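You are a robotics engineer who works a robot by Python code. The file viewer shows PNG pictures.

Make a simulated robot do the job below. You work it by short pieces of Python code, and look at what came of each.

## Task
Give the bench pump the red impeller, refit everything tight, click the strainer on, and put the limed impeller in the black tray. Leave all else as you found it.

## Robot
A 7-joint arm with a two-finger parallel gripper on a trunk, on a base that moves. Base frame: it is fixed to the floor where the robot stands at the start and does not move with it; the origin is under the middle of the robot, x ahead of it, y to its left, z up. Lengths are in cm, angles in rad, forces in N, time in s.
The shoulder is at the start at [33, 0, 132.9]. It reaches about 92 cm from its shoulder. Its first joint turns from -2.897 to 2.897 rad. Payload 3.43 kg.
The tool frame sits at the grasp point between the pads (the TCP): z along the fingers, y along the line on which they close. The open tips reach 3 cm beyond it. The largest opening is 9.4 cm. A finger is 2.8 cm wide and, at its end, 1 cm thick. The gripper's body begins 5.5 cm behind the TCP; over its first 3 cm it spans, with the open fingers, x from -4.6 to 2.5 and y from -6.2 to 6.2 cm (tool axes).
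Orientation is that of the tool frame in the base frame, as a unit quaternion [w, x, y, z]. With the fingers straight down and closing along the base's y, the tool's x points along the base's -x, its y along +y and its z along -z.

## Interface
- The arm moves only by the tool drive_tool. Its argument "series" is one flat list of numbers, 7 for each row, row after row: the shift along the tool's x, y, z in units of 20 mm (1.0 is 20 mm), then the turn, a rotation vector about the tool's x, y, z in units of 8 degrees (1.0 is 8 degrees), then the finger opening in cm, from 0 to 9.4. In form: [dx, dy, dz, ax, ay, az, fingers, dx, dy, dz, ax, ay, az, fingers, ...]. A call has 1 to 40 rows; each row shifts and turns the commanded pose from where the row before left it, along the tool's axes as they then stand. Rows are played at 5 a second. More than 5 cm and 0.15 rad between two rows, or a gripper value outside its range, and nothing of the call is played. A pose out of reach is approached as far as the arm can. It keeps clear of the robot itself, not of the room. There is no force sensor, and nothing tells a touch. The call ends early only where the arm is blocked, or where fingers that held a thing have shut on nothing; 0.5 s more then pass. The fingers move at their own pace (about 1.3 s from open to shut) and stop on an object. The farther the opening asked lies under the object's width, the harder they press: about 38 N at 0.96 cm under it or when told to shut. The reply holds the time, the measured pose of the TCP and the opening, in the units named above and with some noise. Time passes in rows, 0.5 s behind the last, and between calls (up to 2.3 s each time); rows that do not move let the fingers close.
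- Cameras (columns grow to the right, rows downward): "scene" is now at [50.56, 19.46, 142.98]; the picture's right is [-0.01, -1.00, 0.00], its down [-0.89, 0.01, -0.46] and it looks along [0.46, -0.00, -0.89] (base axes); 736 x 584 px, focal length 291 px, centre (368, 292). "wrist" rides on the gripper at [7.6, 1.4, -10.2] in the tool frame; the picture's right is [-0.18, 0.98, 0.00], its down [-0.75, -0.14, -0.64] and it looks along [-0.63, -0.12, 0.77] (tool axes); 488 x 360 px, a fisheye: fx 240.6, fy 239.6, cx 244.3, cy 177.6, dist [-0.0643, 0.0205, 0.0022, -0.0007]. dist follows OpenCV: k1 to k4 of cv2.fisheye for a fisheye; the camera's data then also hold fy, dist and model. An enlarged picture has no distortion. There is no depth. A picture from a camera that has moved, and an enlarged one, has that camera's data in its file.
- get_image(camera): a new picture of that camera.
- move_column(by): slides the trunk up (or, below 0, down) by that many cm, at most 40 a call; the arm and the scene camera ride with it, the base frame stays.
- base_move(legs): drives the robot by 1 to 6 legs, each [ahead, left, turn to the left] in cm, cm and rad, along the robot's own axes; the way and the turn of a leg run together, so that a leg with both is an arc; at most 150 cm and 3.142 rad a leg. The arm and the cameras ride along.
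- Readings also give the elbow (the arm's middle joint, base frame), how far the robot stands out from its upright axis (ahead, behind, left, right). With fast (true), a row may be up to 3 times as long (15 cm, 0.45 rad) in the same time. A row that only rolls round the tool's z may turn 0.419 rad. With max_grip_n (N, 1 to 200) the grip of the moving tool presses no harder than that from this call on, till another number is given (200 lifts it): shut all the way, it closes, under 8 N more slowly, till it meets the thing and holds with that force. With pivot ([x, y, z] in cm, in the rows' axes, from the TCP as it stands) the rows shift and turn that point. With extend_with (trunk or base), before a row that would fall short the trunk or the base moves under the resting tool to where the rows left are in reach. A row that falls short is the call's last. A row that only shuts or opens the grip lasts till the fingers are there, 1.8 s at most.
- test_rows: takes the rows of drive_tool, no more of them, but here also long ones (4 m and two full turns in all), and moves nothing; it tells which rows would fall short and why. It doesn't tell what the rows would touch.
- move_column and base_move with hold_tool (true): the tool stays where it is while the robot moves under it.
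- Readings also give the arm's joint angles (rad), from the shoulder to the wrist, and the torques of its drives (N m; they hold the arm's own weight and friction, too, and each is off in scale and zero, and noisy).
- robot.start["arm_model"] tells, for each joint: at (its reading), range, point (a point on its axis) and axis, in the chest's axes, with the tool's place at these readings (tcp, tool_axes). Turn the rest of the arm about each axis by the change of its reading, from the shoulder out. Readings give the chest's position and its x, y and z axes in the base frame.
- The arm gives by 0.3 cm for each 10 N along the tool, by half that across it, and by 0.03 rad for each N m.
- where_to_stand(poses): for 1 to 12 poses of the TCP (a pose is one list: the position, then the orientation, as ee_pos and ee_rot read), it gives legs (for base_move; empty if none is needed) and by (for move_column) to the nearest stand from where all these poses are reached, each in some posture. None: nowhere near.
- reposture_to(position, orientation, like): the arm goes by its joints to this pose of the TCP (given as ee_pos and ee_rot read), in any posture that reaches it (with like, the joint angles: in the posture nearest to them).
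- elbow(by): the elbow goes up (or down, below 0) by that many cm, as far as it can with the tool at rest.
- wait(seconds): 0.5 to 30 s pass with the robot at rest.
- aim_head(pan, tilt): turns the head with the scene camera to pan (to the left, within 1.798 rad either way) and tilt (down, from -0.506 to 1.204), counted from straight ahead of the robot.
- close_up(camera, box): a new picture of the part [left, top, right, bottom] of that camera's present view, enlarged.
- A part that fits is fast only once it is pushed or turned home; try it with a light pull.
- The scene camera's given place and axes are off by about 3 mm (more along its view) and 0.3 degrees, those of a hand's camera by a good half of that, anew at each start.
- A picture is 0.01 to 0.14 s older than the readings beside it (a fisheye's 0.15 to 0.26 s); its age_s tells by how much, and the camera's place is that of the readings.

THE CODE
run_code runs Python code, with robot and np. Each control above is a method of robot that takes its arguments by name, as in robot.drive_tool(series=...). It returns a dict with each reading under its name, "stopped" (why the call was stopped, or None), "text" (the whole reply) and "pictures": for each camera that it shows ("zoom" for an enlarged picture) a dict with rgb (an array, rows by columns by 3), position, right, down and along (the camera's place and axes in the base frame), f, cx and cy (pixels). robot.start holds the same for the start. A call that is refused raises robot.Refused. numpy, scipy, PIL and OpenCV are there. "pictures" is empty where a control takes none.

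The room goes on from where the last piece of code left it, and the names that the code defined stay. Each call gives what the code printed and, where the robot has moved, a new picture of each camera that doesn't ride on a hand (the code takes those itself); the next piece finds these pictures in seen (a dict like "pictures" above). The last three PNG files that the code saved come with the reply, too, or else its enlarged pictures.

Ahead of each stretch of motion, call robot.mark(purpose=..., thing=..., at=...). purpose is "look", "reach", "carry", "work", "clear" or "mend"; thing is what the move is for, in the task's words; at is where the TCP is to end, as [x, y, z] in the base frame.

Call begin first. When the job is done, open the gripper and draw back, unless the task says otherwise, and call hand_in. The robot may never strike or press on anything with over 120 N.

Request:
begin()

```text
The code runs in /workdir/runs/start0.
time_s: 0.0
ee_pos: [66.78, -23.24, 106.6]
ee_rot: [0.0, 0.0, 1.0, 0.0]
finger_gap: 9.39
joint angles: [-0.37, 1.293, 1.504, 1.915, -1.33, -1.724, -1.515]
joint torques: [0.71, 16.29, -9.22, 1.72, -0.92, -0.08, 0.03]
elbow: [67.87, 9.41, 123.01]
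trunk travel left (down, up): [-52.4, 8.6]
robot x, y, heading: [0.18, -0.14, -0.002]
stands out: [78.2, 45.0, 29.0, 29.5]
chest position: [33.0, 0.01, 132.7]
chest axes: [[1.0, 0.0, -0.0002], [0.0, 1.0, 0.0], [0.0002, 0.0, 1.0]]
head pan, tilt: [-0.007, 1.098]
at 0 s; pictures: scene
```

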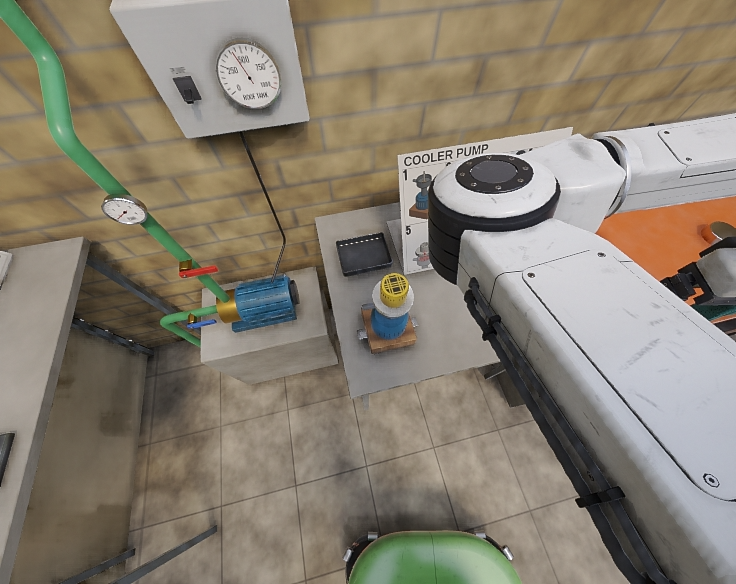

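```python
from PIL import Image
import json
print({k:v for k,v in robot.start.items() if k not in('pictures',)})
def sv(p,name,scale=1):
    im=Image.fromarray(np.array(p['rgb']).astype(np.uint8))
    if scale!=1: im=im.resize((int(im.width*scale),int(im.height*scale)),Image.LANCZOS)
    im.save(name)
r=robot.close_up(camera='scene',box=[310,200,470,370]); sv(r['pictures']['zoom'],'a.png'); print({k:v for k,v in r['pictures']['zoom'].items() if k!='rgb'})
r=robot.close_up(camera='scene',box=[390,120,590,290]); sv(r['pictures']['zoom'],'b.png')
r=robot.get_image(camera='wrist'); sv(r['pictures']['wrist'],'c.png',2);print({k:v for k,v in r['pictures']['wrist'].items() if k!='rgb'})
```

```text
{'stopped': None, 'text': 'time_s: 0.0\nee_pos: [66.78, -23.24, 106.6]\nee_rot: [0.0, 0.0, 1.0, 0.0]\nfinger_gap: 9.39\njoint angles: [-0.37, 1.293, 1.504, 1.915, -1.33, -1.724, -1.515]\njoint torques: [0.71, 16.29, -9.22, 1.72, -0.92, -0.08, 0.03]\nelbow: [67.87, 9.41, 123.01]\ntrunk travel left (down, up): [-52.4, 8.6]\nrobot x, y, heading: [0.18, -0.14, -0.002]\nstands out: [78.2, 45.0, 29.0, 29.5]\nchest position: [33.0, 0.01, 132.7]\nchest axes: [[1.0, 0.0, -0.0002], [0.0, 1.0, 0.0], [0.0002, 0.0, 1.0]]\nhead pan, tilt: [-0.007, 1.098]', 'time_s': 0.0, 'ee_pos': [66.78, -23.24, 106.6], 'ee_rot': [0.0, 0.0, 1.0, 0.0], 'finger_gap': 9.39, 'joint angles': [-0.37, 1.293, 1.504, 1.915, -1.33, -1.724, -1.515], 'joint torques': [0.71, 16.29, -9.22, 1.72, -0.92, -0.08, 0.03], 'elbow': [67.87, 9.41, 123.01], 'trunk travel left (down, up)': [-52.4, 8.6], 'robot x, y, heading': [0.18, -0.14, -0.002], 'stands out': [78.2, 45.0, 29.0, 29.5], 'chest position': [33.0, 0.01, 132.7], 'chest axes': [[1.0, 0.0, -0.0002], [0.0, 1.0, 0.0], [0.0002, 0.0, 1.0]], 'head pan, tilt': [-0.007, 1.098], 'arm_model':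 {'at': [-0.37071, 1.29329, 1.5036, 1.91428, -1.32959, -1.72473, -1.51582], 'range': [[-2.86234, 2.86234], [-1.15192, 2.16421], [-2.56563, 2.56563], [0.03491, 2.56563], [-2.86234, 2.86234], [-2.00713, 2.00713], [-3.00197, 3.00197]], 'point': [[-0.03, 0.0, 10.03], [-0.03, 0.0, 0.03], [9.95, 3.88, -3.02], [34.65, 9.46, -9.89], [38.87, -0.86, -9.16], [33.64, -23.29, -5.74], [33.64, -23.29, -12.74]], 'axis': [[0.0002, 0.0, -1.0], [0.3623, -0.9321, 0.0001], [0.8965, 0.3484, -0.2738], [-0.2303, -0.1615, -0.9596], [0.0546, -0.9867, 0.153], [-0.9985, -0.0553, -0.0001], [0.0001, 0.0003, -1.0]], 'slides': [False, False, False, False, False, False, False], 'tcp': [33.64, -23.29, -26.24], 'tool_axes': [[-1.0, -0.0003, -0.0001], [-0.0003, 1.0, 0.0003], [0.0001, 0.0003, -1.0]]}}
{'position': array([ 50.56,  19.46, 142.98]), 'right': array([-0.0068, -1.    ,  0.    ]), 'down': array([-0.8899,  0.0061, -0.4561]), 'along': array([ 0.4561, -0.0031, -0.8899]), 'f': 1000.5, 'cx': 292.4, 'cy': 316.0, 'age_s': 0.034}
{'position': array([ 59.12, -21.83, 116.92]), 'right': array([1.830e-01, 9.832e-01, 2.000e-04]), 'down': array([ 0.7535, -0.1404,  0.6423]), 'along': array([ 0.6315, -0.1174, -0.7664]), 'f': 240.6, 'cx': 244.3, 'cy': 177.6, 'fy': 239.6, 'dist': array([-0.0643,  0.0205,  0.0022, -0.0007]), 'model': 'fisheye', 'age_s': 0.199}
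at 0 s; pictures: a.png, b.png, c.png
```

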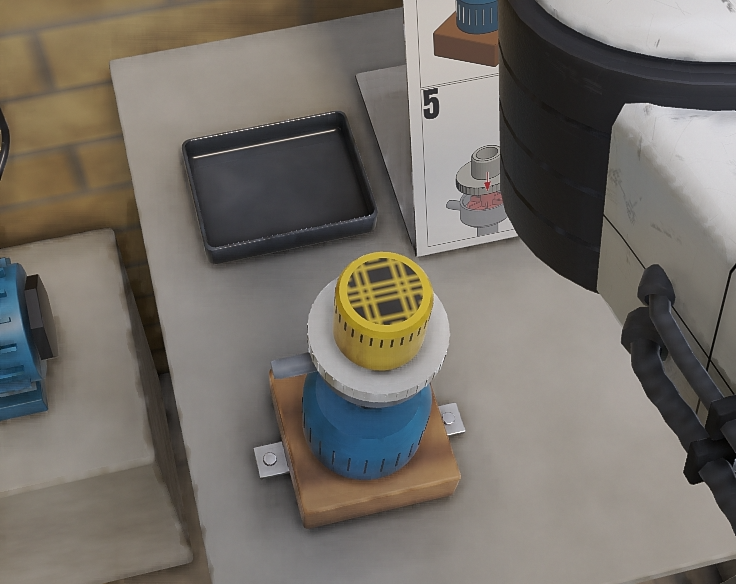

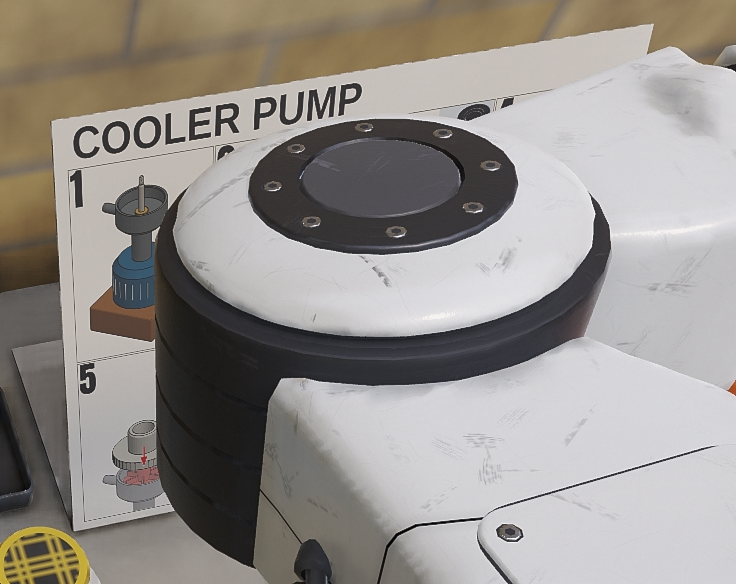

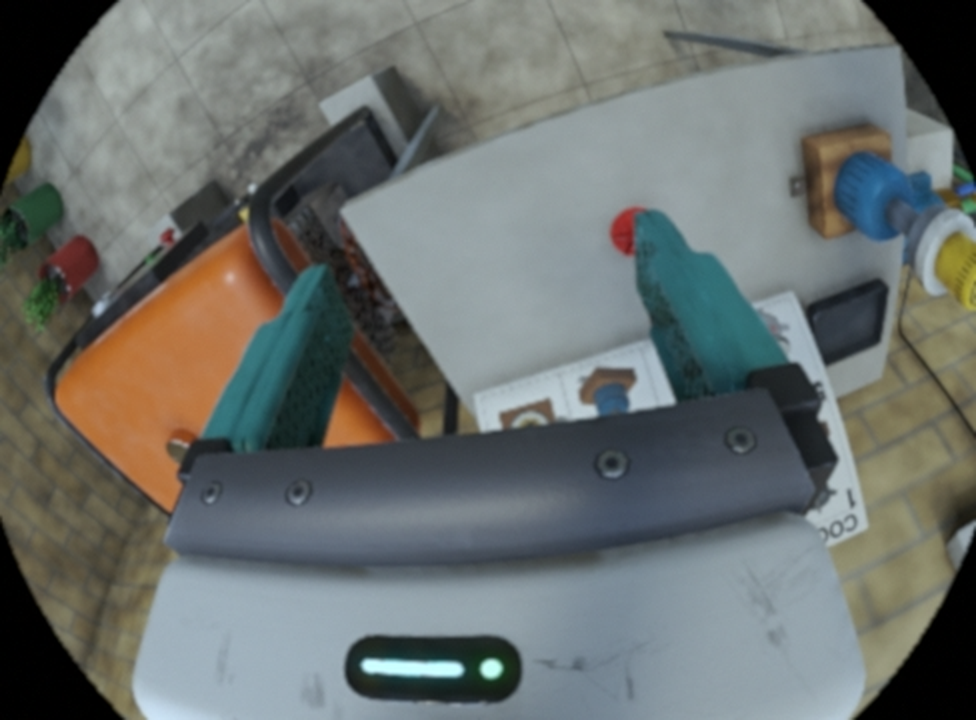

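```python
r=robot.close_up(camera='wrist',box=[385,45,488,165]); sv(r['pictures']['zoom'],'a.png'); W0a=r['pictures']['zoom']
r=robot.close_up(camera='wrist',box=[285,85,355,145]); sv(r['pictures']['zoom'],'b.png'); W0b=r['pictures']['zoom']
r=robot.close_up(camera='scene',box=[360,265,430,355]); sv(r['pictures']['zoom'],'c.png'); S0a=r['pictures']['zoom']
for p in (W0a,W0b,S0a): print({k:v for k,v in p.items() if k!='rgb'}, p['rgb'].shape)
```

```text
{'position': array([ 59.12, -21.83, 116.92]), 'right': array([1.830e-01, 9.832e-01, 2.000e-04]), 'down': array([ 0.7535, -0.1404,  0.6423]), 'along': array([ 0.6315, -0.1174, -0.7664]), 'f': 234.2, 'cx': -14.4, 'cy': 502.1, 'age_s': 0.199} (488, 488, 3)
{'position': array([ 59.12, -21.83, 116.92]), 'right': array([1.830e-01, 9.832e-01, 2.000e-04]), 'down': array([ 0.7535, -0.1404,  0.6423]), 'along': array([ 0.6315, -0.1174, -0.7664]), 'f': 1328.3, 'cx': -228.8, 'cy': 637.0, 'age_s': 0.199} (488, 488, 3)
{'position': array([ 50.56,  19.46, 142.98]), 'right': array([-0.0068, -1.    ,  0.    ]), 'down': array([-0.8899,  0.0061, -0.4561]), 'along': array([ 0.4561, -0.0031, -0.8899]), 'f': 1889.9, 'cx': 192.8, 'cy': 175.2, 'age_s': 0.034} (584, 736, 3)
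at 0 s; pictures: a.png, b.png, c.png
```

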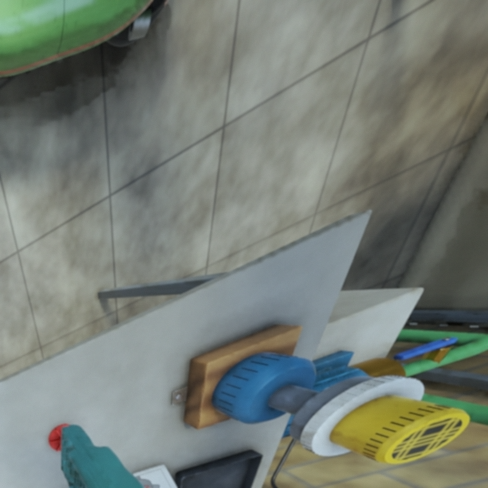

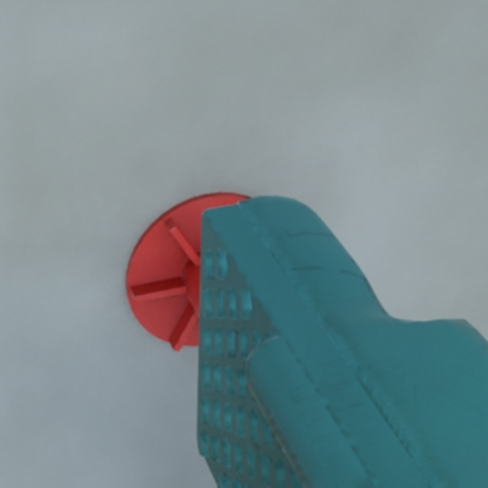

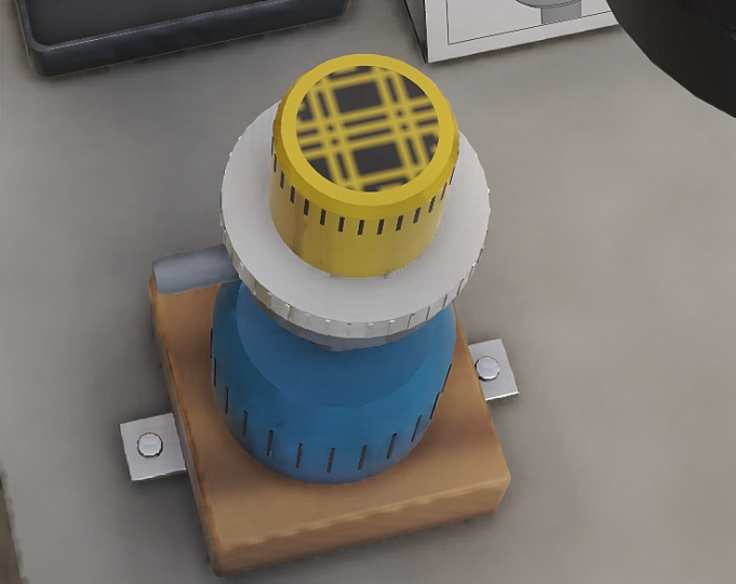

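```python
import cv2
from scipy.spatial.transform import Rotation as Rot
from scipy.optimize import least_squares
np.set_printoptions(precision=3,suppress=True,linewidth=160)
def ray(p,u,v):
    if p.get('model')=='fisheye':
        K=np.array([[p['f'],0,p['cx']],[0,p['fy'],p['cy']],[0,0,1]])
        x,y=cv2.fisheye.undistortPoints(np.array([[[u,v]]],float),K,np.array(p['dist']))[0,0]
    else:
        x=(u-p['cx'])/p['f']; y=(v-p['cy'])/p['f']
    d=np.array(p['right'])*x+np.array(p['down'])*y+np.array(p['along'])
    return np.array(p['position'],float),d/np.linalg.norm(d)
def proj(p,X):
    X=np.atleast_2d(X)-np.array(p['position'])
    c=np.stack([X@p['right'],X@p['down'],X@p['along']],1)
    if p.get('model')=='fisheye':
        r=np.hypot(c[:,0],c[:,1]); th=np.arctan2(r,c[:,2]); k=p['dist']
        td=th*(1+k[0]*th**2+k[1]*th**4+k[2]*th**6+k[3]*th**8)
        return np.stack([p['cx']+p['f']*td*c[:,0]/r,p['cy']+p['fy']*td*c[:,1]/r],1)
    return np.stack([p['cx']+p['f']*c[:,0]/c[:,2],p['cy']+p['f']*c[:,1]/c[:,2]],1)
def tri(*obs):
    A=np.zeros((3,3));b=np.zeros(3);rs=[]
    for p,u,v in obs:
        o,d=ray(p,u,v);M=np.eye(3)-np.outer(d,d);A+=M;b+=M@o;rs.append((o,M))
    X=np.linalg.solve(A,b)
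    return X,[round(float(np.linalg.norm(M@(X-o))),3) for o,M in rs]
def onz(p,u,v,z):
    o,d=ray(p,u,v);return o+d*(z-o[2])/d[2]
print('strainer top',tri((S0a,367,129),(W0a,427,435)))
print('bolt',tri((S0a,487,368),(W0a,179,396)))
print('block corner',tri((S0a,509,476),(W0a,196,361)))
print('block corner L',tri((S0a,213,543),(W0a,303,326)))
AM=robot.start['arm_model']
def fk(q,allp=False):
    T=np.eye(4);pts=[]
    for i in range(7):
        a=np.array(AM['axis'][i]);a=a/np.linalg.norm(a);pt=np.array(AM['point'][i])
        pts.append((T@np.r_[pt,1])[:3])
        R=Rot.from_rotvec(a*(q[i]-AM['at'][i])).as_matrix()
        M=np.eye(4);M[:3,:3]=R;M[:3,3]=pt-R@pt
        T=T@M
    p=(T@np.r_[AM['tcp'],1])[:3];R=T[:3,:3]@np.array(AM['tool_axes']).T
    return (p,R,np.array(pts)) if allp else (p,R)
print(fk(np.zeros(7),True))
```

```text
strainer top (array([74.941, 14.569, 97.555]), [0.255, 0.255])
bolt (array([76.685,  8.049, 75.313]), [0.184, 0.184])
block corner (array([71.534,  7.835, 76.875]), [0.519, 0.519])
block corner L (array([68.909, 18.626, 78.722]), [0.213, 0.213])
(array([ -0.017,  -6.463, -90.466]), array([[-1.,  0.,  0.],
       [ 0.,  1.,  0.],
       [-0.,  0., -1.]]), array([[ -0.03 ,   0.   ,  10.03 ],
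       [ -0.03 ,   0.001,   0.03 ],
       [ -0.03 ,   0.002, -11.104],
       [  3.73 ,  -0.003, -37.071],
       [ -0.02 ,   0.002, -47.596],
       [ -0.021,  -6.459, -69.966],
       [ -0.018,  -6.46 , -76.966]]))
at 0 s; pictures: none, as the robot has not moved
```

```python
robot.mark(purpose='look',thing='instruction sheet of the bench pump',at=[66.78,-23.24,106.6])
r=robot.elbow(by=22); print(r['text'])
r=robot.close_up(camera='scene',box=[390,120,590,290]); sv(r['pictures']['zoom'],'b.png')
```

```text
time_s: 1.9
ee_pos: [66.78, -23.25, 106.62]
ee_rot: [0.0, 0.0, 1.0, 0.0]
finger_gap: 9.39
joint angles: [-0.223, 1.948, 2.087, 1.915, -1.803, -0.981, -1.52]
joint torques: [0.35, 16.8, -7.88, -1.43, -0.79, -0.14, 0.1]
elbow: [68.06, 4.76, 144.65]
trunk travel left (down, up): [-52.4, 8.6]
robot x, y, heading: [0.18, -0.14, -0.002]
stands out: [78.3, 45.0, 29.0, 29.5]
chest position: [32.98, -0.02, 132.82]
chest axes: [[1.0, 0.0001, -0.0002], [-0.0001, 1.0, 0.0], [0.0002, 0.0, 1.0]]
head pan, tilt: [-0.007, 1.098]
at 2 s; pictures: scene, b.png
```

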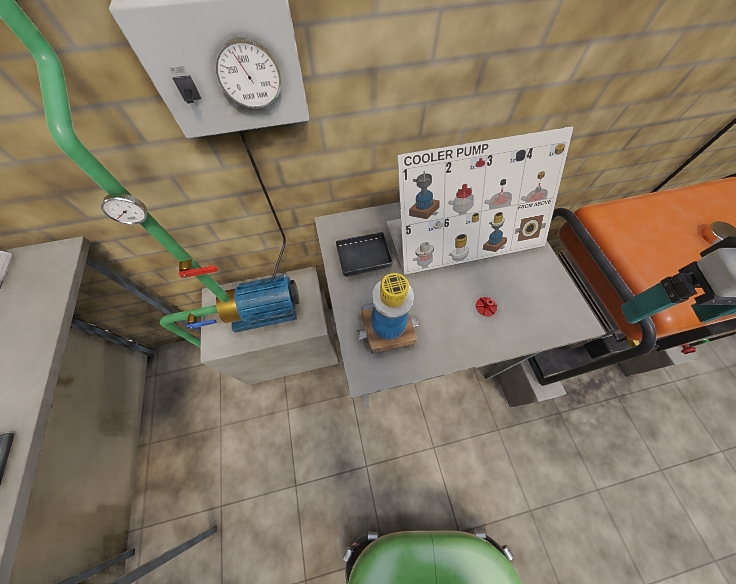

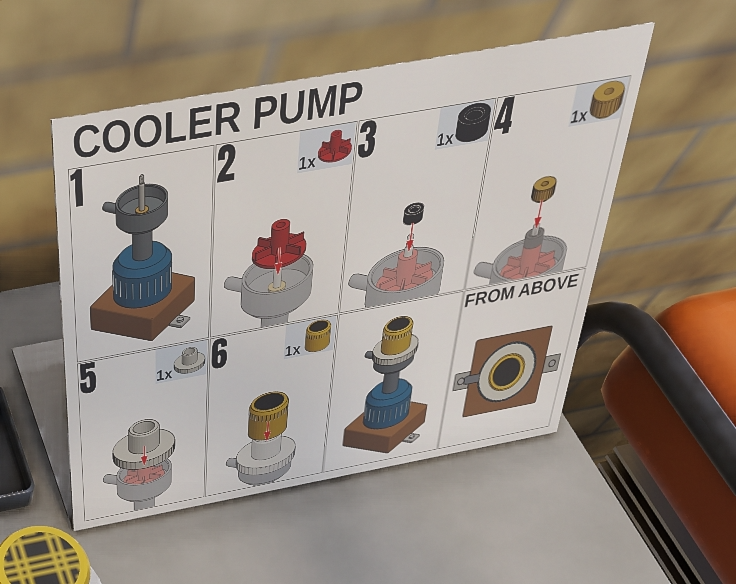

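```python
S1=seen['scene']
def cu(cam,box,name):
    p=robot.close_up(camera=cam,box=[float(b) for b in box])['pictures']['zoom']; sv(p,name); return p
A1=cu('scene',[400,160,485,225],'a.png')
A2=cu('scene',[480,140,570,215],'b.png')
A3=cu('scene',[402,208,485,272],'c.png')
```

```text
at 2 s; pictures: a.png, b.png, c.png
```

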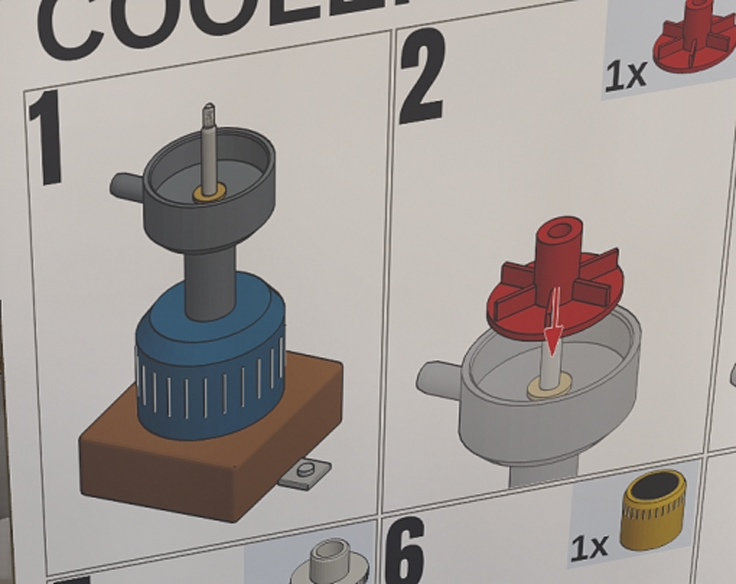

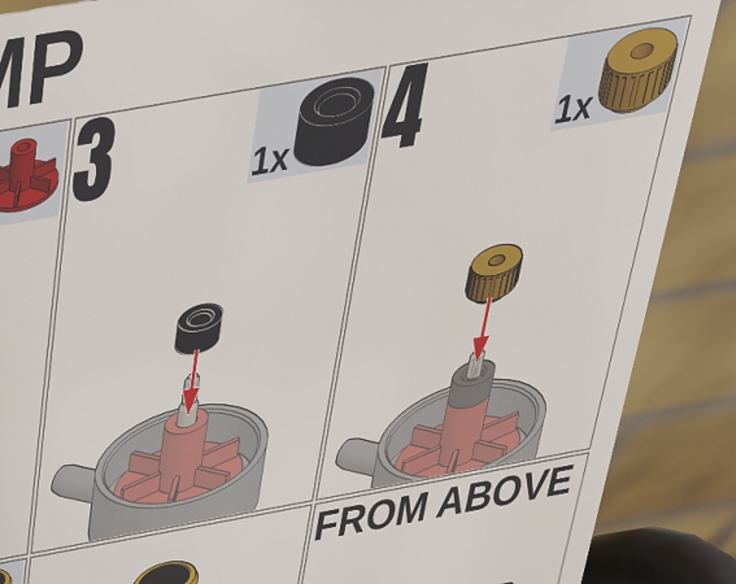

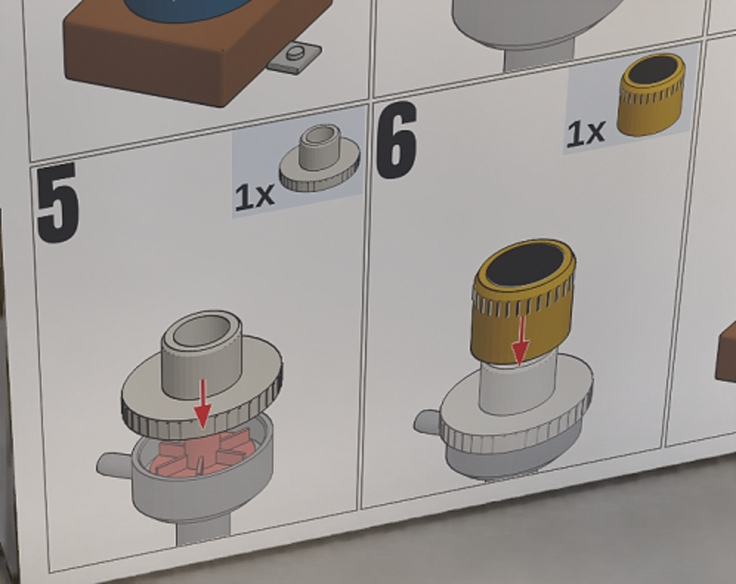

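```python
A4=cu('scene',[475,195,560,260],'a.png')
A5=cu('scene',[460,285,512,327],'b.png')
A6=cu('scene',[325,220,405,285],'c.png')
```

```text
at 2 s; pictures: a.png, b.png, c.png
```

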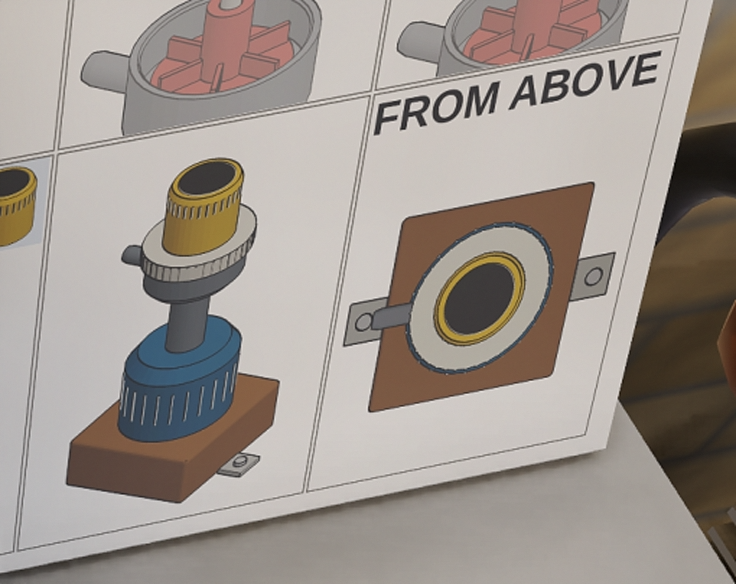

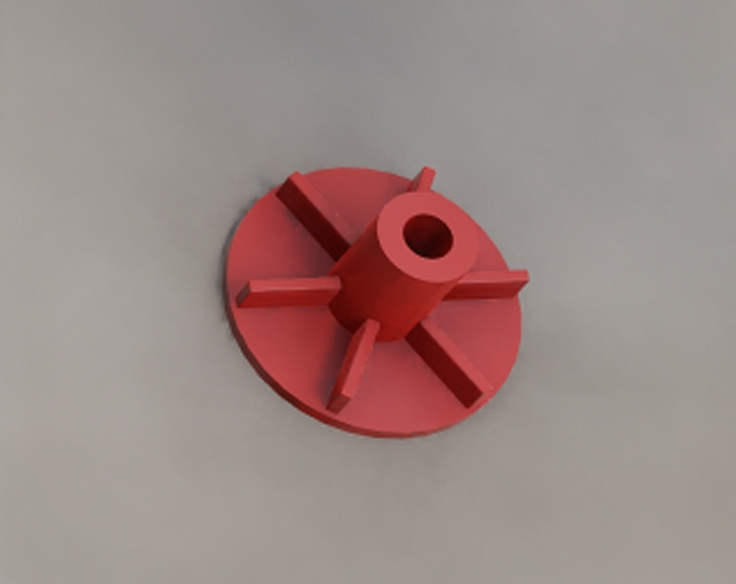

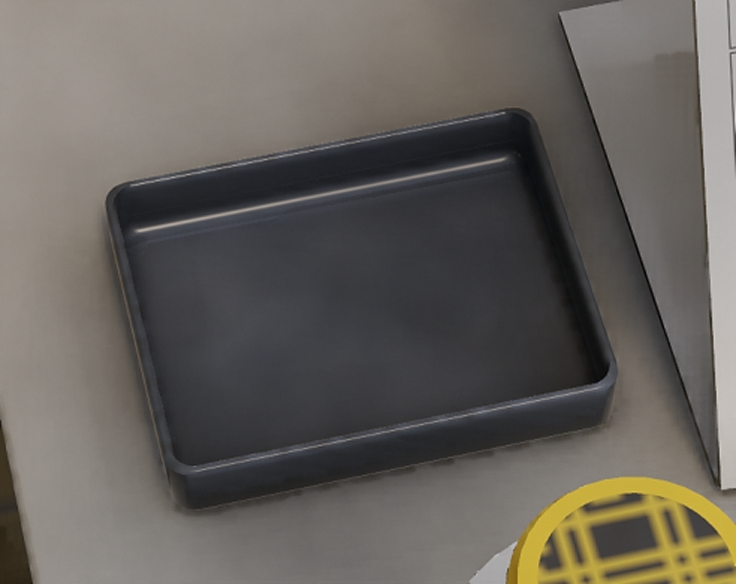

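```python
F1=cu('scene',[610,245,736,345],'a.png')
# sheet corners in scene pixels
Bz=robot.close_up(camera='scene',box=[390,120,590,290])['pictures']['zoom']
zt=75.0
bl=onz(Bz,73,530,zt+0.1);br=onz(Bz,557,431,zt+0.1)
print(bl,br,np.linalg.norm(br-bl))
ex=(br-bl)/np.linalg.norm(br-bl);n=np.cross(ex,[0,0,1])
def onplane(p,u,v,P,n):
    o,d=ray(p,u,v);return o+d*((P-o)@n)/(d@n)
print(onplane(Bz,52,120,bl,n),onplane(Bz,654,22,bl,n))
# mosaic
Wd=np.linalg.norm(br-bl);H=26;s=45
uu,vv=np.meshgrid(np.arange(int(Wd*s)),np.arange(int(H*s)))
X=bl+uu.reshape(-1,1)/s*ex+(H-vv.reshape(-1,1)/s)*np.array([0,0,1])
out=np.zeros(uu.shape+(3,),np.uint8)
for p in (Bz,A4,A3,A2,A1):
    m=proj(p,X).reshape(uu.shape+(2,)).astype(np.float32)
    im=cv2.remap(p['rgb'],m[...,0],m[...,1],cv2.INTER_CUBIC)
    ok=(m[...,0]>2)&(m[...,0]<733)&(m[...,1]>2)&(m[...,1]<581)
    out[ok]=im[ok]
Image.fromarray(out).save('b.png'); SHEET=out
Wf=cu('wrist',[130,80,370,230],'c.png')
```

```text
[90.622  9.433 75.1  ] [ 99.869 -31.315  75.1  ] 41.78441568866394
[ 89.446  14.613 112.866] [ 96.01  -14.308 112.964]
at 2 s; pictures: a.png, b.png, c.png
```

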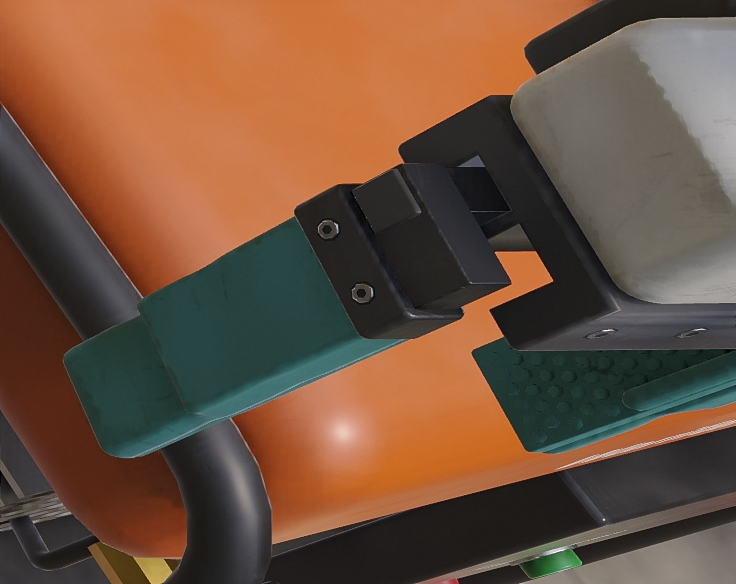

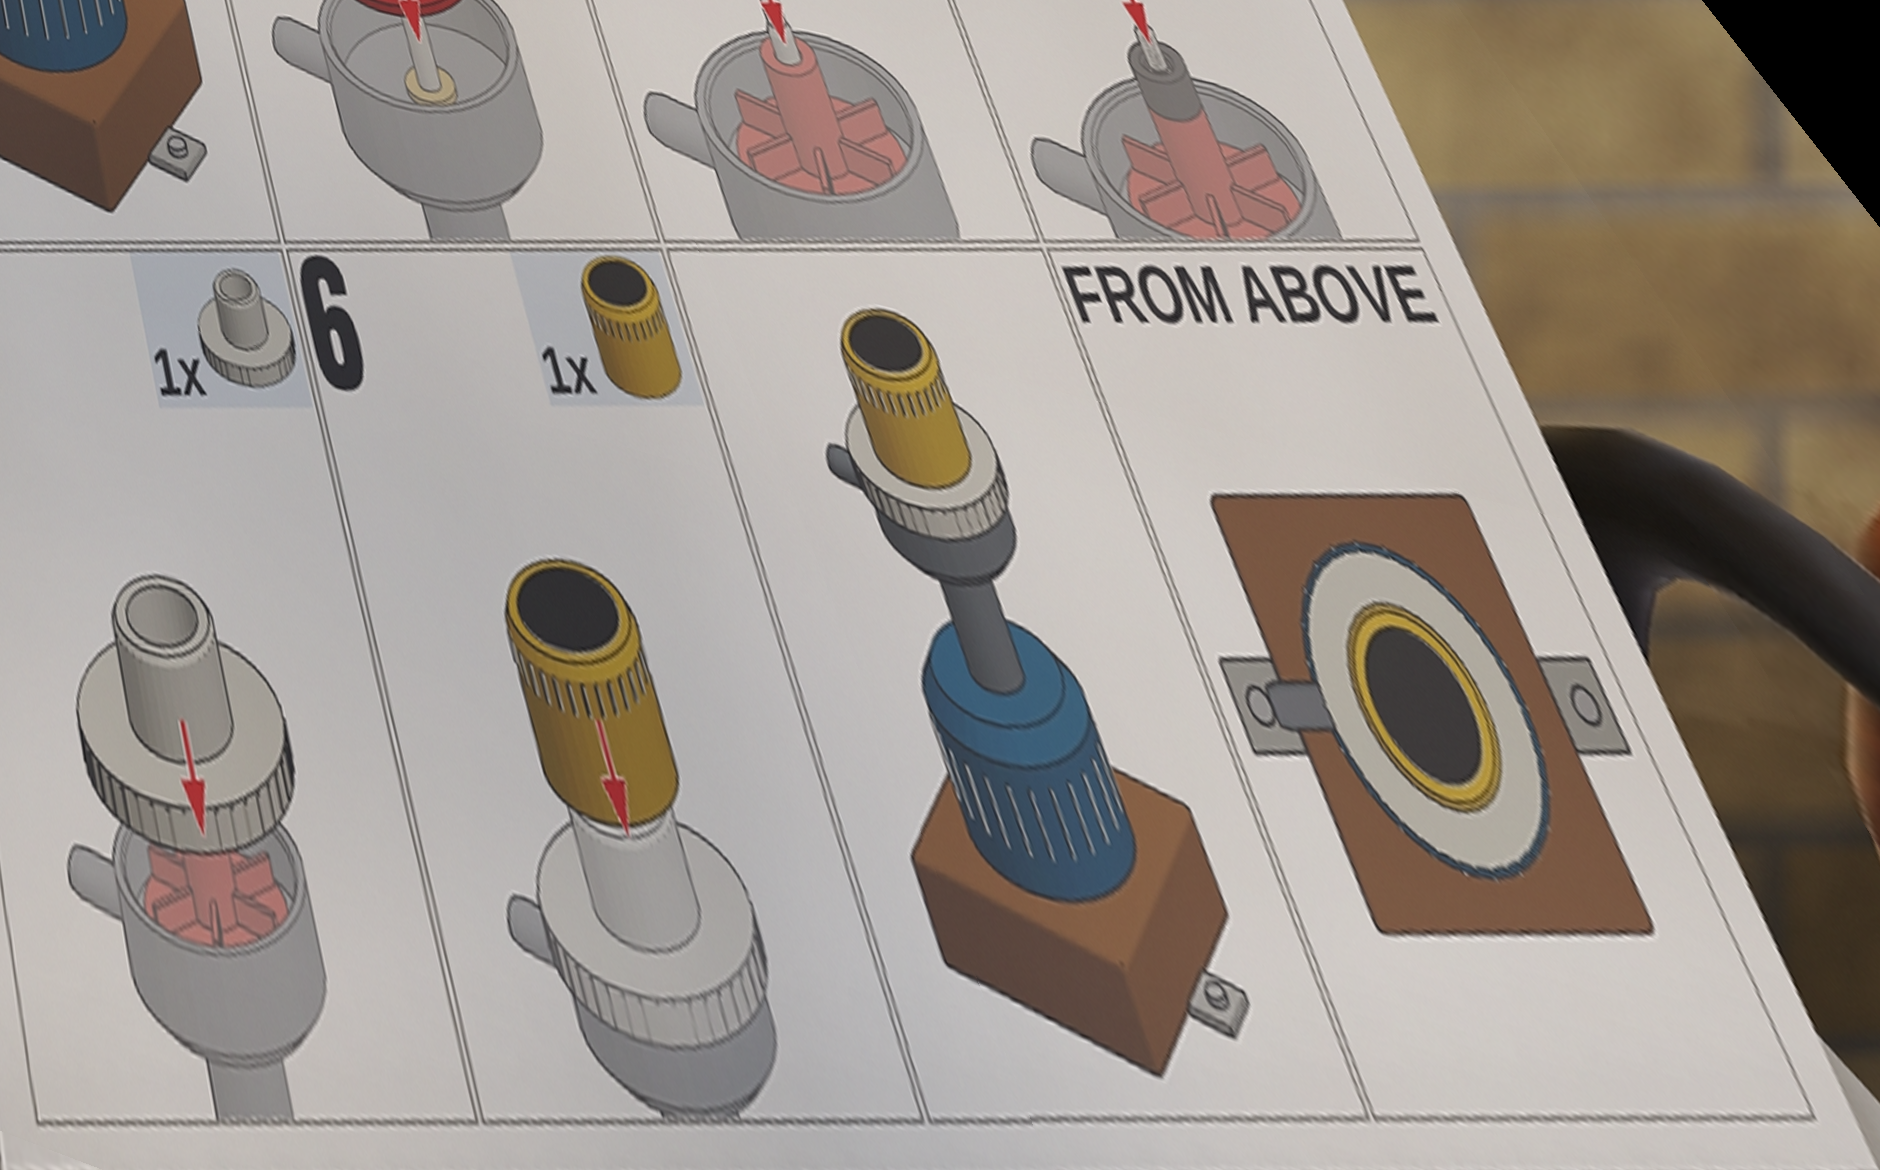

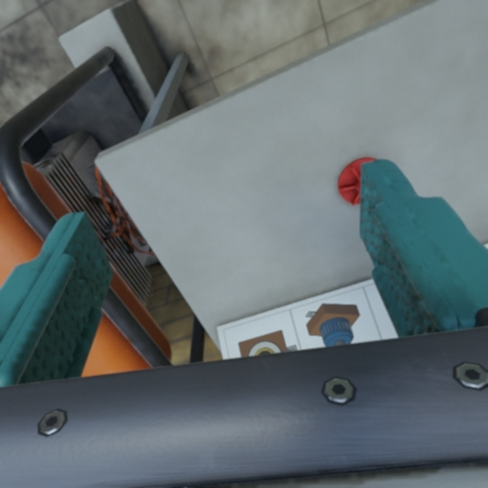

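```python
nh=np.cross([0,0,1],ex) # horizontal, away from robot
def sheet(t):
    up=np.array([0,0,1])*np.cos(t)+nh*np.sin(t); n=np.cross(ex,up)
    return onplane(Bz,52,120,bl,n),onplane(Bz,654,22,bl,n),up
t=least_squares(lambda t:[np.linalg.norm(sheet(t[0])[0]-sheet(t[0])[1])-Wd],[0.2]).x[0]
tl,tr,up=sheet(t);print(t,tl,tr,nh)
H=np.linalg.norm(tl-bl);s=42
uu,vv=np.meshgrid(np.arange(int(Wd*s)),np.arange(int(H*s)))
X=bl+uu.reshape(-1,1)/s*ex+(H-vv.reshape(-1,1)/s)*up
out=np.zeros(uu.shape+(3,),np.uint8)
for p in (Bz,A4,A3,A2,A1):
    m=proj(p,X).reshape(uu.shape+(2,)).astype(np.float32)
    im=cv2.remap(p['rgb'],m[...,0],m[...,1],cv2.INTER_CUBIC)
    ok=(m[...,0]>2)&(m[...,0]<733)&(m[...,1]>2)&(m[...,1]<581)
    out[ok]=im[ok]
Image.fromarray(out).save('a.png')
def circ(c,r,n=120):
    a=np.linspace(0,2*np.pi,n);return np.array(c)+r*np.stack([np.cos(a),np.sin(a),0*a],1)
def overlay(p,curves,name,scale=1,pts=()):
    im=np.ascontiguousarray(p['rgb']).copy()
    if scale!=1: im=cv2.resize(im,None,fx=scale,fy=scale,interpolation=cv2.INTER_CUBIC)
    cols=[(255,0,0),(0,255,0),(0,0,255),(255,0,255),(0,255,255),(255,128,0)]
    for i,C in enumerate(curves):
        q=(proj(p,C)+0.5)*scale-0.5
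        cv2.polylines(im,[np.round(q*16).astype(np.int32)],False,cols[i%6],1,cv2.LINE_AA,4)
    for X in pts:
        q=(proj(p,X)[0]+0.5)*scale-0.5; cv2.drawMarker(im,(int(round(q[0])),int(round(q[1]))),(255,255,0),cv2.MARKER_CROSS,12,1)
    Image.fromarray(im).save(name)
c=np.array([74.95,14.57])
cur=[circ([*c,97.5],2.3),circ([*c,97.1],2.55),circ([*c,93.0],2.5),circ([*c,93.0],4),circ([*c,91.8],4)]
overlay(S0a,cur,'b.png',1.5)
Wp=cu('wrist',[440,100,488,160],'x.png')
overlay(Wp,cur,'c.png',2)
print('impeller',tri((A5,375,300),(W0b,203,270)), tri((A5,248,286),(W0b,0,0)))
print('table corner',tri((S1,609,336),(Wf,95,160)),tri((S1,351,398),(W0a,371,210)))
```

```text
0.5306335227966705 [105.266  12.641 100.648] [114.567 -28.095 100.741] [ 0.975  0.221 -0.   ]
impeller (array([ 80.874, -11.065,  74.784]), [0.178, 0.178]) (array([ 79.707, -14.068,  64.7  ]), [5.976, 5.976])
table corner (array([ 72.66 , -38.473,  75.947]), [0.028, 0.028]) (array([59.017, 23.149, 74.876]), [0.09, 0.09])
at 2 s; pictures: b.png, x.png, c.png
```

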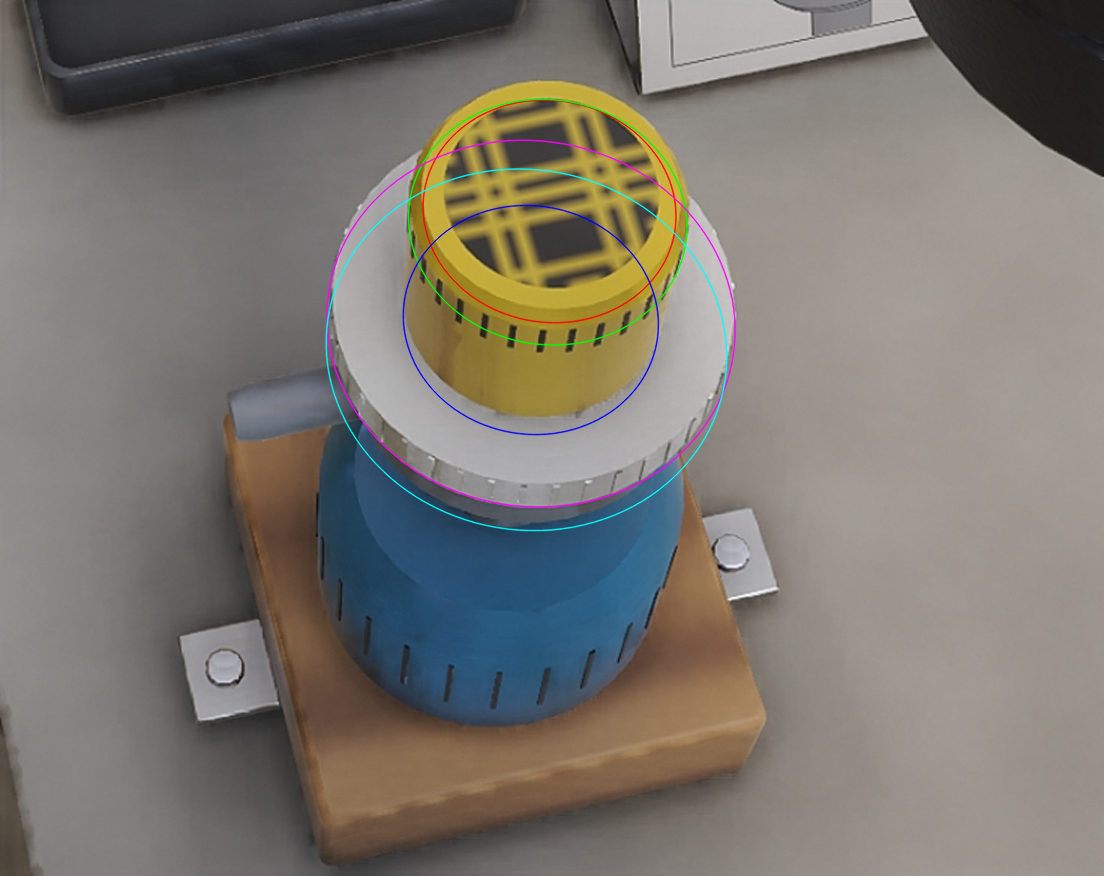

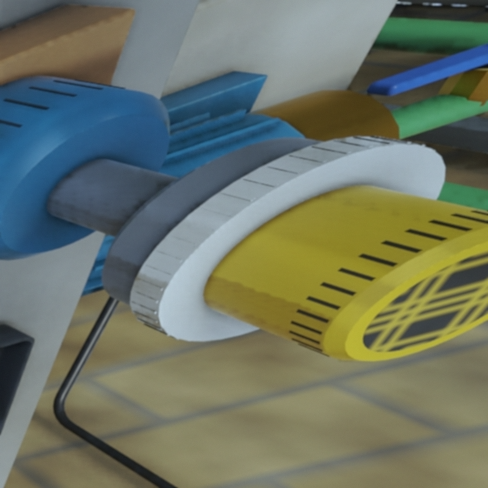

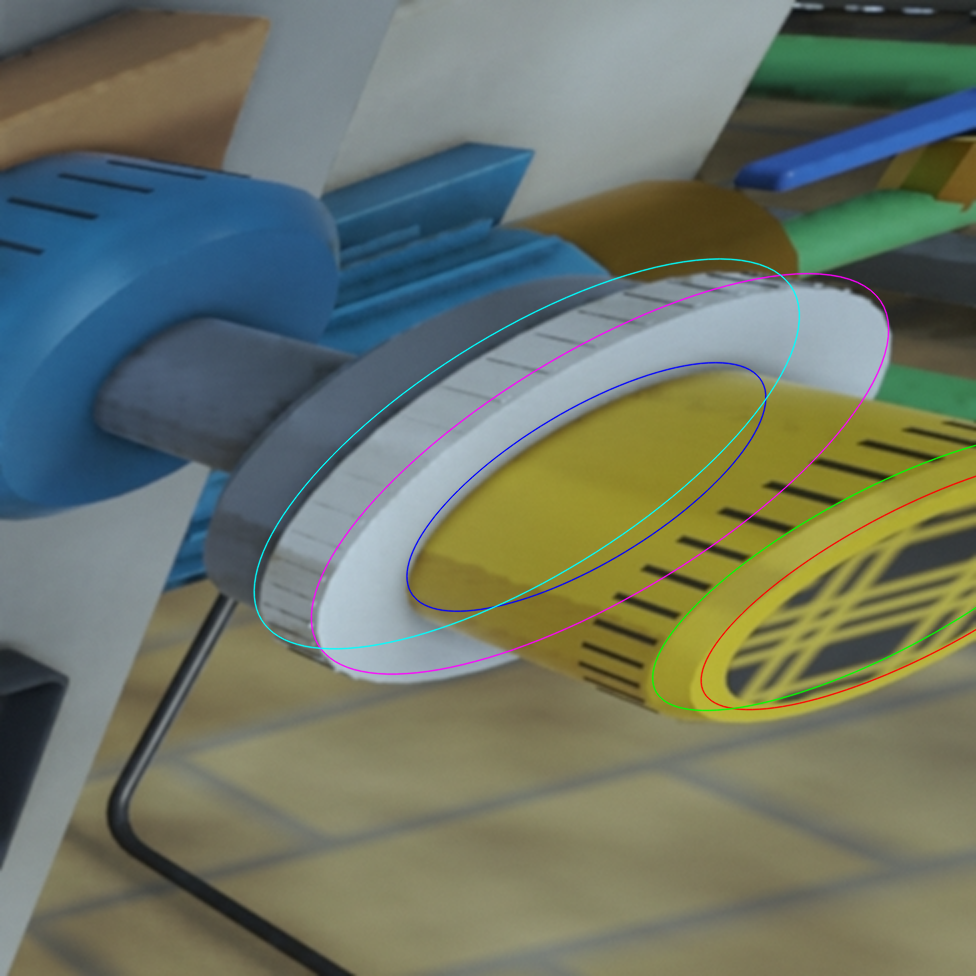

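View /workdir/runs/start0/a.png

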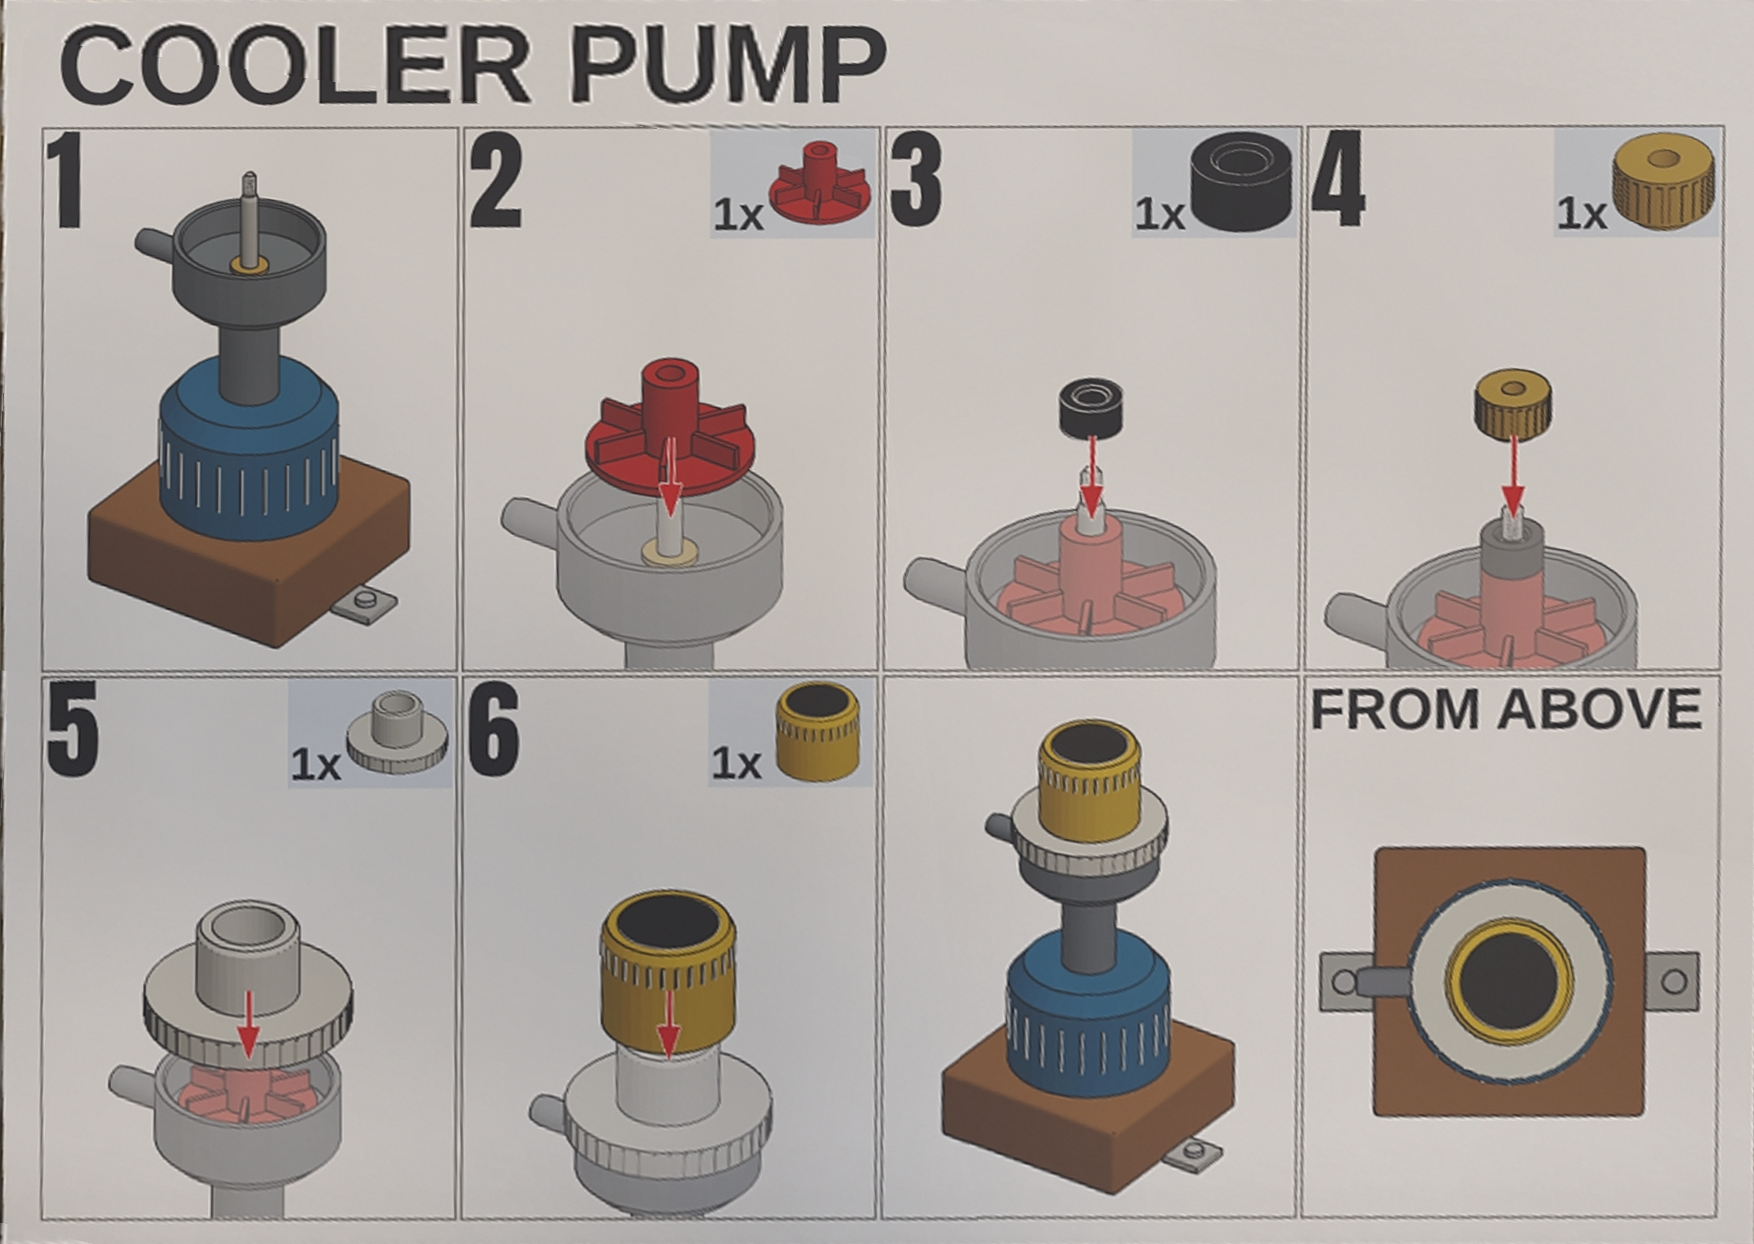

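```python
R0=np.diag([-1.,1.,-1.])
def Rt(psi): return Rot.from_euler('z',psi).as_matrix()@R0
def Rq(q): return Rot.from_quat([q[1],q[2],q[3],q[0]]).as_matrix()
CMD=np.array([66.78,-23.24,106.6,0.0,9.4])   # x y z yaw gap
LOG=[]
def state(r):
    R=Rq(r['ee_rot']);M=R@R0.T
    psi=np.arctan2(M[1,0]-M[0,1],M[0,0]+M[1,1]);psi+=2*np.pi*np.round((CMD[3]-psi)/(2*np.pi))
    return np.r_[r['ee_pos'],psi,r['finger_gap']],R[:,2]
def rep(r):
    global LAST
    LAST=r;s,z=state(r);LOG.append((CMD.copy(),s,r['joint angles'],r['joint torques']))
    print('t',r['time_s'],'meas',s,'d',s-CMD,'tilt',z[:2],'stop',r['stopped'],'\n   q',r['joint angles'],'tau',r['joint torques'])
def torows(P,start):
    rows=[];a=np.array(start,float)
    for b in P:
        d=Rt(a[3]).T@(b[:3]-a[:3])
        rows+= [*(d/2.0),0,0,-(b[3]-a[3])/np.radians(8),float(np.clip(b[4],0,9.4))];a=b
    return [float(v) for v in rows]
def plan(wps,start=None,v=18.,w=0.7,acc=30.,blend=3.0,vend=None):
    start=CMD if start is None else start
    W=[np.array(start,float)]+[np.array(x,float) for x in wps]
    pts=[W[0]]
    def seg(a,b): return [a+(b-a)*t for t in np.linspace(0,1,120)[1:]]
    for i in range(1,len(W)-1):
        la=np.linalg.norm((W[i]-W[i-1])[:3]);lb=np.linalg.norm((W[i+1]-W[i])[:3])
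        bl_=blend[i-1] if np.ndim(blend) else blend
        ra=min(bl_,la*0.5);rb=min(bl_,lb*0.5)
        a=W[i]+(W[i-1]-W[i])*ra/max(la,1e-9);b=W[i]+(W[i+1]-W[i])*rb/max(lb,1e-9)
        pts+=seg(pts[-1],a)
        pts+=[(1-t)**2*a+2*t*(1-t)*W[i]+t*t*b for t in np.linspace(0,1,60)[1:]]
    pts+=seg(pts[-1],W[-1]);pts=np.array(pts)
    D=np.diff(pts,axis=0)
    ds=np.maximum(np.linalg.norm(D[:,:3],axis=1),np.abs(D[:,3])*v/w)+1e-9
    s=np.r_[0,np.cumsum(ds)];L=s[-1]
    vp=min(v,np.sqrt(L*acc));ta=vp/acc;T=L/vp+ta
    n=max(1,int(np.ceil(T/0.2)));ts=np.linspace(0,T,n+1)[1:]
    ss=np.where(ts<ta,0.5*acc*ts**2,np.where(ts>T-ta,L-0.5*acc*(T-ts)**2,0.5*acc*ta**2+vp*(ts-ta)))
    return np.stack([np.interp(ss,s,pts[:,k]) for k in range(5)],1)
def play(P,**kw):
    global CMD
    P=np.array(P,float)
    for i in range(0,len(P),40):
        Q=P[i:i+40]
        r=robot.drive_tool(series=torows(Q,CMD),**kw)
        CMD=Q[-1].copy();rep(r)
        if r['stopped']: print(r['text']);break
    return r
def go(wps,grip=None,**kw):
    return play(plan(wps,**kw),**({'max_grip_n':grip} if grip else {}))
def setgap(g,**kw):
    c=CMD.copy();c[4]=g;return play([c],**kw)
def test(wps):
    print(robot.test_rows(series=torows(np.array(wps,float),CMD))['text'])
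test([[75.1,14.5,106,0,8],[75.1,14.5,97.5,0,8],[75.1,14.5,104,0,8],[85,-23,100,0,8],[85,-23,79,0,8],[85,-23,100,0,8],[73,-2,100,0,8],[73,-2,78,0,8],[73,-2,104,0,8],[93,21,104,0,8],[93,21,80,0,8]])
print([onz(A6,u,v,77.2) for u,v in [(108,185),(528,106),(620,380),(172,476)]])
print([onz(S1,u,v,75) for u,v in [(351,398),(609,336),(315,217)]])
print(robot.where_to_stand(poses=[[75.1,14.5,97.5,0,0,1,0],[93,21,80,0,0,1,0],[85,-23,79,0,0,1,0]])['text'])
```

```text
would fall short: row 11 (row 11: joint 4 at its end (1 is at the shoulder); short by 1.8 cm and 0.0 rad; another posture of the arm reaches the last pose; with extend_with the robot looks for a place from which the rows are in reach)
[array([100.394,  28.025,  77.2  ]), array([103.384,  14.905,  77.2  ]), array([93.116, 12.473, 77.2  ]), array([89.883, 25.703, 77.2  ])]
[array([59.092, 23.154, 75.   ]), array([ 72.943, -39.285,  75.   ]), array([110.899,  35.044,  75.   ])]
legs: [[7.5, 0.0, 0.0]]
by: -20.0
at 2 s; pictures: scene
```

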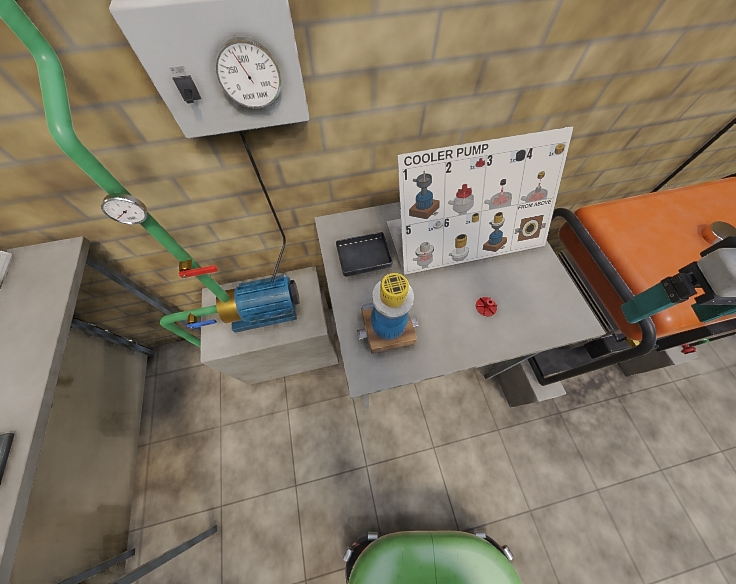

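```python
robot.mark(purpose='reach',thing='strainer',at=[75.1,14.5,97.5])
r=robot.base_move(legs=[[8.0,14.0,0.0]]);print(r['text'])
s,_=state(r);CMD[:4]=s[:4];rep(r)
for i in range(4):
    g=robot.get_image(camera='wrist');print({k:v for k,v in g.items() if k not in('pictures',)}, g['pictures']['wrist']['position'])
W1=g['pictures']['wrist'];sv(W1,'a.png',2)
```

```text
time_s: 3.5
ee_pos: [74.85, -9.37, 106.54]
ee_rot: [0.0, 0.0, 1.0, 0.0]
finger_gap: 9.39
joint angles: [-0.223, 1.946, 2.087, 1.915, -1.803, -0.981, -1.52]
joint torques: [0.69, 17.91, -7.9, -1.78, -0.76, -0.07, 0.06]
elbow: [76.15, 18.55, 144.41]
trunk travel left (down, up): [-52.3, 8.7]
robot x, y, heading: [7.97, 14.22, 0.003]
stands out: [78.3, 45.0, 32.4, 32.3]
chest position: [41.11, 13.88, 132.84]
chest axes: [[1.0, 0.0004, -0.0002], [-0.0004, 1.0, -0.0001], [0.0002, 0.0001, 1.0]]
head pan, tilt: [-0.007, 1.098]
t 3.5 meas [ 74.85  -9.37 106.54   0.     9.39] d [ 0.    0.    0.    0.   -0.01] tilt [0. 0.] stop None 
   q [-0.223, 1.946, 2.087, 1.915, -1.803, -0.981, -1.52] tau [0.69, 17.91, -7.9, -1.78, -0.76, -0.07, 0.06]
{'stopped': None, 'text': 'taken', 'taken': ''} [ 67.06  -7.85 116.8 ]
{'stopped': None, 'text': 'taken', 'taken': ''} [ 67.06  -7.85 116.8 ]
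{'stopped': None, 'text': 'taken', 'taken': ''} [ 67.06  -7.85 116.8 ]
{'stopped': None, 'text': 'taken', 'taken': ''} [ 67.06  -7.85 116.8 ]
at 4 s; pictures: scene, a.png
```

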